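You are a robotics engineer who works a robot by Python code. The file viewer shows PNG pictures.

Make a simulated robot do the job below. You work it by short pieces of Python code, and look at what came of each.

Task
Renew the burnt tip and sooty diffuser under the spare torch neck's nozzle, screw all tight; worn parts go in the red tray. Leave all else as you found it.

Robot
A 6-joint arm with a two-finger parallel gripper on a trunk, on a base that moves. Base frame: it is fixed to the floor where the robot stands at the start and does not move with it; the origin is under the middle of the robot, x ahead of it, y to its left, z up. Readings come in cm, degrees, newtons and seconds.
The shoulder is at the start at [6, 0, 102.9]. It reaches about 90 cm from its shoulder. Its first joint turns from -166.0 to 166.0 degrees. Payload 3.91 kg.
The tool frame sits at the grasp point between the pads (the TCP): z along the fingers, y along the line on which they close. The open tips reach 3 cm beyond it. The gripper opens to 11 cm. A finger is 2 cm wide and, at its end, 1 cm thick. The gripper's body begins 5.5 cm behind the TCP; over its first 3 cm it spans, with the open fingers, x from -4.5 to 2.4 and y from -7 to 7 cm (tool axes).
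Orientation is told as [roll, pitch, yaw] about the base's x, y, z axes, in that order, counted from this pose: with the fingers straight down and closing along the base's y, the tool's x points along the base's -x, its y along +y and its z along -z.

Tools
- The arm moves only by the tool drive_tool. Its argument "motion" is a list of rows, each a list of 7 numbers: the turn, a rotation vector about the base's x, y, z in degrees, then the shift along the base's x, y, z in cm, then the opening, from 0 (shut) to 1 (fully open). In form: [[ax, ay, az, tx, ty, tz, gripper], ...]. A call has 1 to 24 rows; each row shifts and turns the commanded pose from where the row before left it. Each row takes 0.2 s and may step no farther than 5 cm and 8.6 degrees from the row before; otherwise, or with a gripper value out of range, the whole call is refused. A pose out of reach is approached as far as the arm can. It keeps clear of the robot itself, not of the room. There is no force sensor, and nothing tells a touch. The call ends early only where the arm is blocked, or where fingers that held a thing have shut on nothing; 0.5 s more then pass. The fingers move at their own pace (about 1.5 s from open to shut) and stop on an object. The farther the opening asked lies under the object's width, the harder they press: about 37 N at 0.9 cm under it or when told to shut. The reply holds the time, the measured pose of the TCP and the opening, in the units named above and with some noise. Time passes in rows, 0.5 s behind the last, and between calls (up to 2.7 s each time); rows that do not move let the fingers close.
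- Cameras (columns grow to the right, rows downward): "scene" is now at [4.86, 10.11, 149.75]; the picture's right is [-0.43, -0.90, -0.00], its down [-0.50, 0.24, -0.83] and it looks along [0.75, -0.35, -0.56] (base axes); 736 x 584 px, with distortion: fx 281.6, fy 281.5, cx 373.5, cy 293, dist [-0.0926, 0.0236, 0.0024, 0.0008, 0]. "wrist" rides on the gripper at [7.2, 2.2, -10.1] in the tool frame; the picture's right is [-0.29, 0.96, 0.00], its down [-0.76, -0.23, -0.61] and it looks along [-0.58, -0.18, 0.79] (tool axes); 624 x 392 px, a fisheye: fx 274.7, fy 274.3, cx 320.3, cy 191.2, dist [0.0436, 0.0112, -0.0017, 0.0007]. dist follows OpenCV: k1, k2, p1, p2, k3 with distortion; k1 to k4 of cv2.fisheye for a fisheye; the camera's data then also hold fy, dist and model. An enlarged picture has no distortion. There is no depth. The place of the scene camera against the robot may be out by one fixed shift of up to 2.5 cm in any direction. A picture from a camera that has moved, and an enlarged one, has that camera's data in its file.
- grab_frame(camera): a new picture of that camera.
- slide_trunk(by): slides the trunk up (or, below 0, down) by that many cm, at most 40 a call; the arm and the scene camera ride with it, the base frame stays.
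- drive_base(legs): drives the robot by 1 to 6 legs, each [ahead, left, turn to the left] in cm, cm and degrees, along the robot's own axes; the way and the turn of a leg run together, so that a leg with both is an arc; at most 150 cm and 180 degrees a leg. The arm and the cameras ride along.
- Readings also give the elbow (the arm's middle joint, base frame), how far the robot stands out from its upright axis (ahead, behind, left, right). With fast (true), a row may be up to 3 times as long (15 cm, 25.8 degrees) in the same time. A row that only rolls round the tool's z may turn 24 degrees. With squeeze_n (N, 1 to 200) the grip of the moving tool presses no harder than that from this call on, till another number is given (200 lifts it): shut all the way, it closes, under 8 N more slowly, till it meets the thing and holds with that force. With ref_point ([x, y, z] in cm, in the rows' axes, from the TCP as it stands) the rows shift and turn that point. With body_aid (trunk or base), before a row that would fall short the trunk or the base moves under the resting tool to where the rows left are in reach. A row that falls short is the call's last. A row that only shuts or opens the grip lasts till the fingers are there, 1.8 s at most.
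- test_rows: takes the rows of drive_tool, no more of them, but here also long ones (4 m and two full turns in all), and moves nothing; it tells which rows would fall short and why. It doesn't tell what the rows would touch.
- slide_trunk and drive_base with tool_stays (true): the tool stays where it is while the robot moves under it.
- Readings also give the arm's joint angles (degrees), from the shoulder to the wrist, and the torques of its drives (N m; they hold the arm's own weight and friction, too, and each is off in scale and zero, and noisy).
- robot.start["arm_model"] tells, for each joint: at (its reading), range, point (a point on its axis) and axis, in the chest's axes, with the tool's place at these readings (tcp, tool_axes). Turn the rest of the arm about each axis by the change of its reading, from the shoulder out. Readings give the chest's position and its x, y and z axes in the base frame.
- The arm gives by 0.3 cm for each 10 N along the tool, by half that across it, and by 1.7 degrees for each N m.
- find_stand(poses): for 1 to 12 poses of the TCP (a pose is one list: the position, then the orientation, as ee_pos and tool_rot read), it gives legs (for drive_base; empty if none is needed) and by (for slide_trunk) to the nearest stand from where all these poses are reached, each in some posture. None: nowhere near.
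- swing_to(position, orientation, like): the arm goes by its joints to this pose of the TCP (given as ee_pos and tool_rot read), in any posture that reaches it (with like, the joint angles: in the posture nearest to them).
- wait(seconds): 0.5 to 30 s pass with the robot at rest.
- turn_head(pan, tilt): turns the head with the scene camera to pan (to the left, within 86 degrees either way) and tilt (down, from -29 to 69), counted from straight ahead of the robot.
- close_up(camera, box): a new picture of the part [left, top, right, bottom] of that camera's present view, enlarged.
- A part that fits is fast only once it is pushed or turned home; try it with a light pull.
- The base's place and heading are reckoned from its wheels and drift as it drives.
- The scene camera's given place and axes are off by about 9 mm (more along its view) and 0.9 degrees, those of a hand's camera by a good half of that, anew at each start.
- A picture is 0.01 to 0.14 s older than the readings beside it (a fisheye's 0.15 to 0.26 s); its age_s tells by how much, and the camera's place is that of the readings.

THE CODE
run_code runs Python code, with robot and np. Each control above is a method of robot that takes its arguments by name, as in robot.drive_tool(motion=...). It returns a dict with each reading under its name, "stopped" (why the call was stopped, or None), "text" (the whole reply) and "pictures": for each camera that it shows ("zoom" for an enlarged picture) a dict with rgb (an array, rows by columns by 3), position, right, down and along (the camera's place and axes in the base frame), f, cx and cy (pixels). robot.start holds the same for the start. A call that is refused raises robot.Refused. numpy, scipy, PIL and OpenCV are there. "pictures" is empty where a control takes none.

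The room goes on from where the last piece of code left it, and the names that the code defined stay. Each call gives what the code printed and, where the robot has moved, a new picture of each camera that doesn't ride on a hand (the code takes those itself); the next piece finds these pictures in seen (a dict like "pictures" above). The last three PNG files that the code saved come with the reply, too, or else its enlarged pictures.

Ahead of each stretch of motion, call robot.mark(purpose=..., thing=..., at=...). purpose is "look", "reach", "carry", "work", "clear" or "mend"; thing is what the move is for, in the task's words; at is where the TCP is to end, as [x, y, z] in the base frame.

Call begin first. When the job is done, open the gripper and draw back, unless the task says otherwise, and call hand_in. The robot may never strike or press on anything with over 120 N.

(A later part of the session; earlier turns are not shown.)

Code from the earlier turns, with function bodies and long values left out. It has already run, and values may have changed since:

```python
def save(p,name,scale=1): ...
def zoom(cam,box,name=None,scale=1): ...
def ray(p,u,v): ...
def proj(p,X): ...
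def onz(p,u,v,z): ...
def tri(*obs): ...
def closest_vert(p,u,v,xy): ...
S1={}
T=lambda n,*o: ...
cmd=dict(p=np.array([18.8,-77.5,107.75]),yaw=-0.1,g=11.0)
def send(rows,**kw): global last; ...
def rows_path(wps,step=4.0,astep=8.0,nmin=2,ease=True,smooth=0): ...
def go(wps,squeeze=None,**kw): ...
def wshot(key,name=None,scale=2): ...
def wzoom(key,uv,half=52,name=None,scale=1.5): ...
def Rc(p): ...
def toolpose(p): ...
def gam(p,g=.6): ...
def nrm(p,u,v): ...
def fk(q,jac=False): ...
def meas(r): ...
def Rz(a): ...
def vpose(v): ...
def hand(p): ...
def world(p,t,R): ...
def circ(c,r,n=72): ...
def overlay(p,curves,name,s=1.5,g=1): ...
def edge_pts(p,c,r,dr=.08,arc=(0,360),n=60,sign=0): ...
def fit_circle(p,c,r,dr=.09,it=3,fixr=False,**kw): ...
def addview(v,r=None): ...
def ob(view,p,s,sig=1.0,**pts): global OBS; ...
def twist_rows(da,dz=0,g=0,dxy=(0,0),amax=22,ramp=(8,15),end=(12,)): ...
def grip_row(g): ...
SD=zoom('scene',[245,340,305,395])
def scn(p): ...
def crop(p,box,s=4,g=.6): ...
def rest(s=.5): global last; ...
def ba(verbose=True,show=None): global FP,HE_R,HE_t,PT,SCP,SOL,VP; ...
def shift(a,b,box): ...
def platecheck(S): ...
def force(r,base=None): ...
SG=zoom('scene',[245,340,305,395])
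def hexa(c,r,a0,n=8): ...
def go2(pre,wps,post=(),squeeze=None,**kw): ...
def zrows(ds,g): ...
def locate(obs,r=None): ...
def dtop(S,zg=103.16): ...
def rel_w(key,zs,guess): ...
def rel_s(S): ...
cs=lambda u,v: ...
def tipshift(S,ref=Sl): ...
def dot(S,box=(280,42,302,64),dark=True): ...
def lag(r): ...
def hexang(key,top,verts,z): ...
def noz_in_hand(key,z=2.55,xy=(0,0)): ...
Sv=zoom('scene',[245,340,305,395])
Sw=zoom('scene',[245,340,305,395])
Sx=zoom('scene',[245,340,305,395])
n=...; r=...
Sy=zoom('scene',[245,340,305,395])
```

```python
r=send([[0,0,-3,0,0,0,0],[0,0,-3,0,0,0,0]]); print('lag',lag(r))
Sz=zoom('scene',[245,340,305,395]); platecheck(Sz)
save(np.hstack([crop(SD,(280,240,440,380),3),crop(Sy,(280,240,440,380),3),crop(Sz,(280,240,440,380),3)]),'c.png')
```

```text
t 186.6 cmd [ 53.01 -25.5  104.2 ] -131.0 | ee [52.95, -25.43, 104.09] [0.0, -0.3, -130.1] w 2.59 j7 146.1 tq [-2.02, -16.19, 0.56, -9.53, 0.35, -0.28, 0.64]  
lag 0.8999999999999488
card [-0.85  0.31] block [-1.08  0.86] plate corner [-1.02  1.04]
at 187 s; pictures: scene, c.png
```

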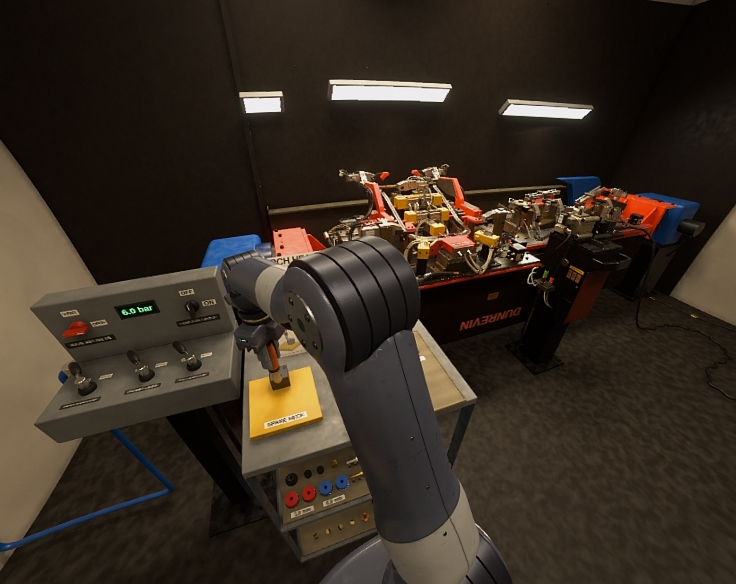

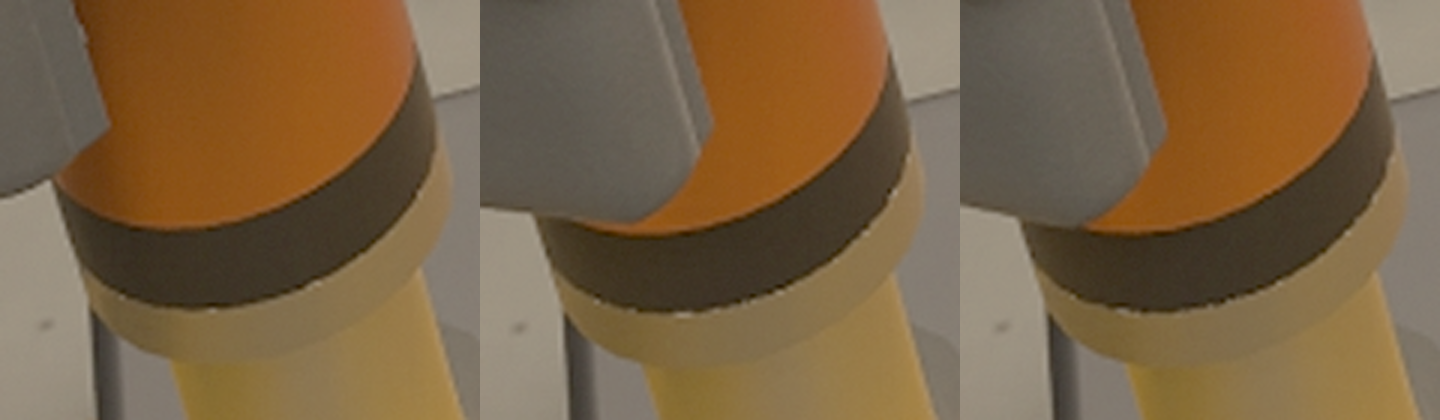

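```python
robot.mark(purpose='clear',thing='nozzle',at=[38,-50,114])
r=send(grip_row(4.5))
r=go2(zrows((1.2,2.5,3),5.5),[(52,-27,114,-128,8),(38,-50,114,-100,11)],smooth=2,step=4.2)
Fa=zoom('scene',[235,310,420,460],'a.png',1.4); Fb=zoom('scene',[240,335,310,400]); Fc=zoom('scene',[325,330,395,385],'c.png')
save(np.hstack([S1['n']['rgb'],Fb['rgb']]),'b.png')
print('nozzle top shift',shift(S1['n'],Fb,(250,95,350,130)),'block',shift(S1['n'],Fb,(430,255,520,450)))
```

```text
t 187.2 cmd [ 53.01 -25.5  104.2 ] -131.0 | ee [53.06, -25.41, 104.29] [0.0, -0.2, -131.1] w 4.51 j7 147.1 tq [-1.05, -14.41, 0.69, -8.54, -0.14, 0.16, 0.08]  
t 190.7 cmd [ 38. -50. 114.] -100.0 | ee [38.21, -50.08, 113.82] [0.1, 0.1, -99.8] w 10.76 j7 80.8 tq [-1.73, -7.26, 0.46, -8.75, -0.11, 0.13, 0.08]  
nozzle top shift [1.38 0.4 ] block [1.1  0.06]
at 191 s; pictures: scene, a.png, c.png, b.png
```

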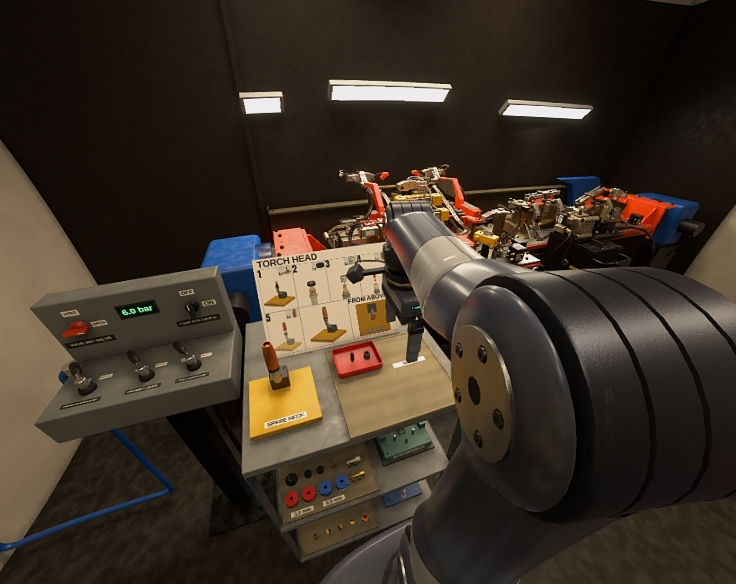

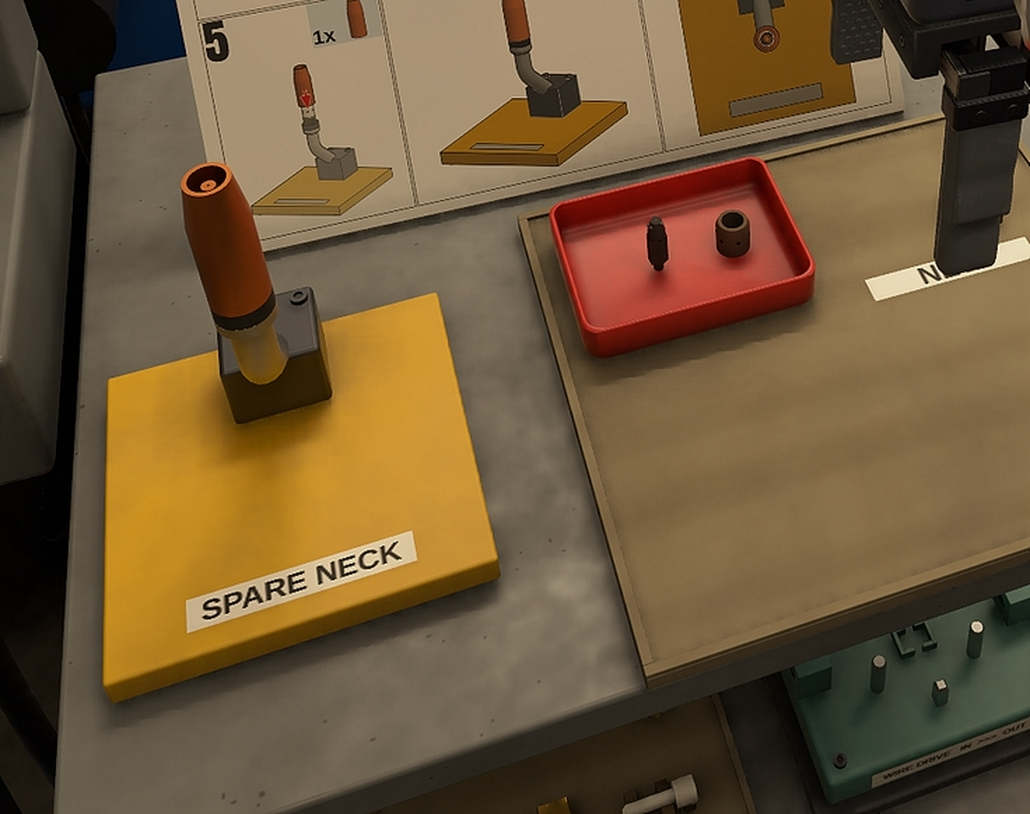

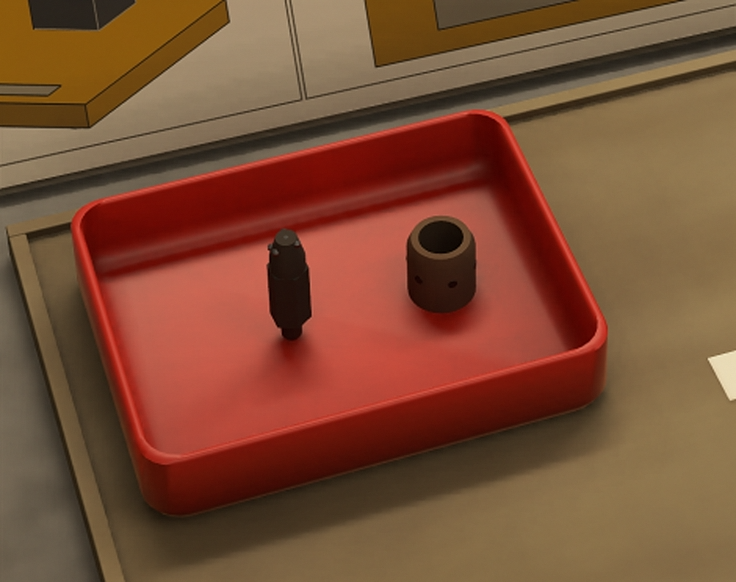

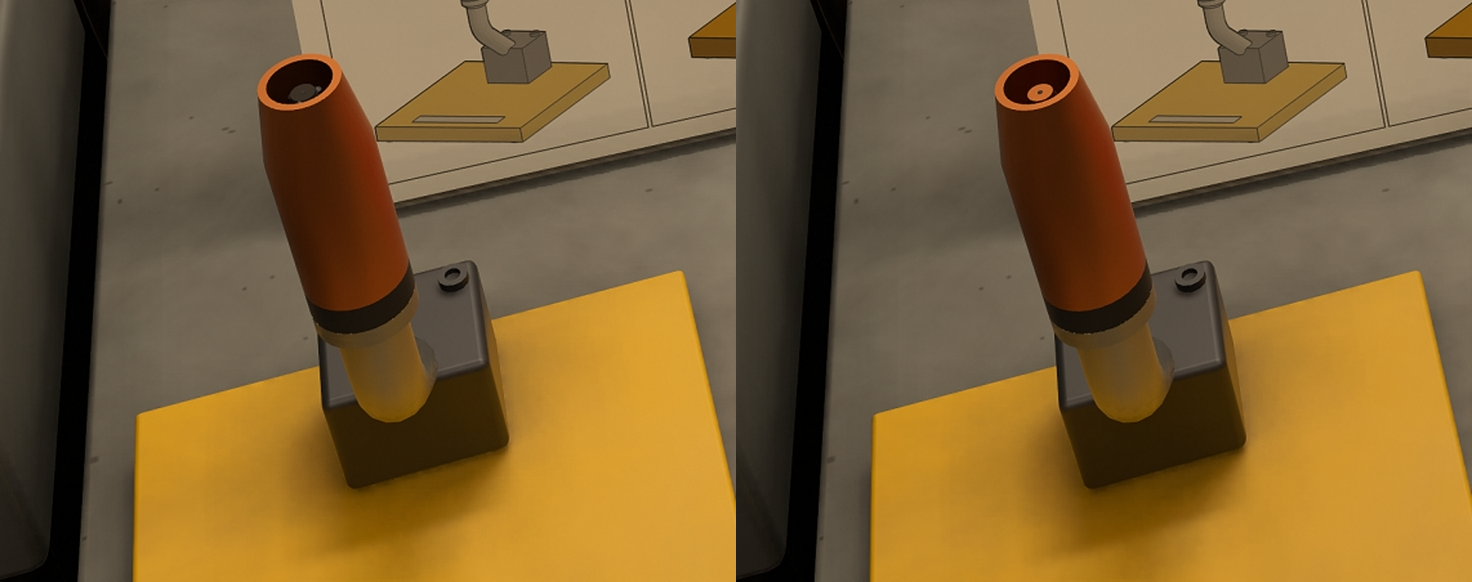

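Request:
hand_in()

```text
Handed in.
```

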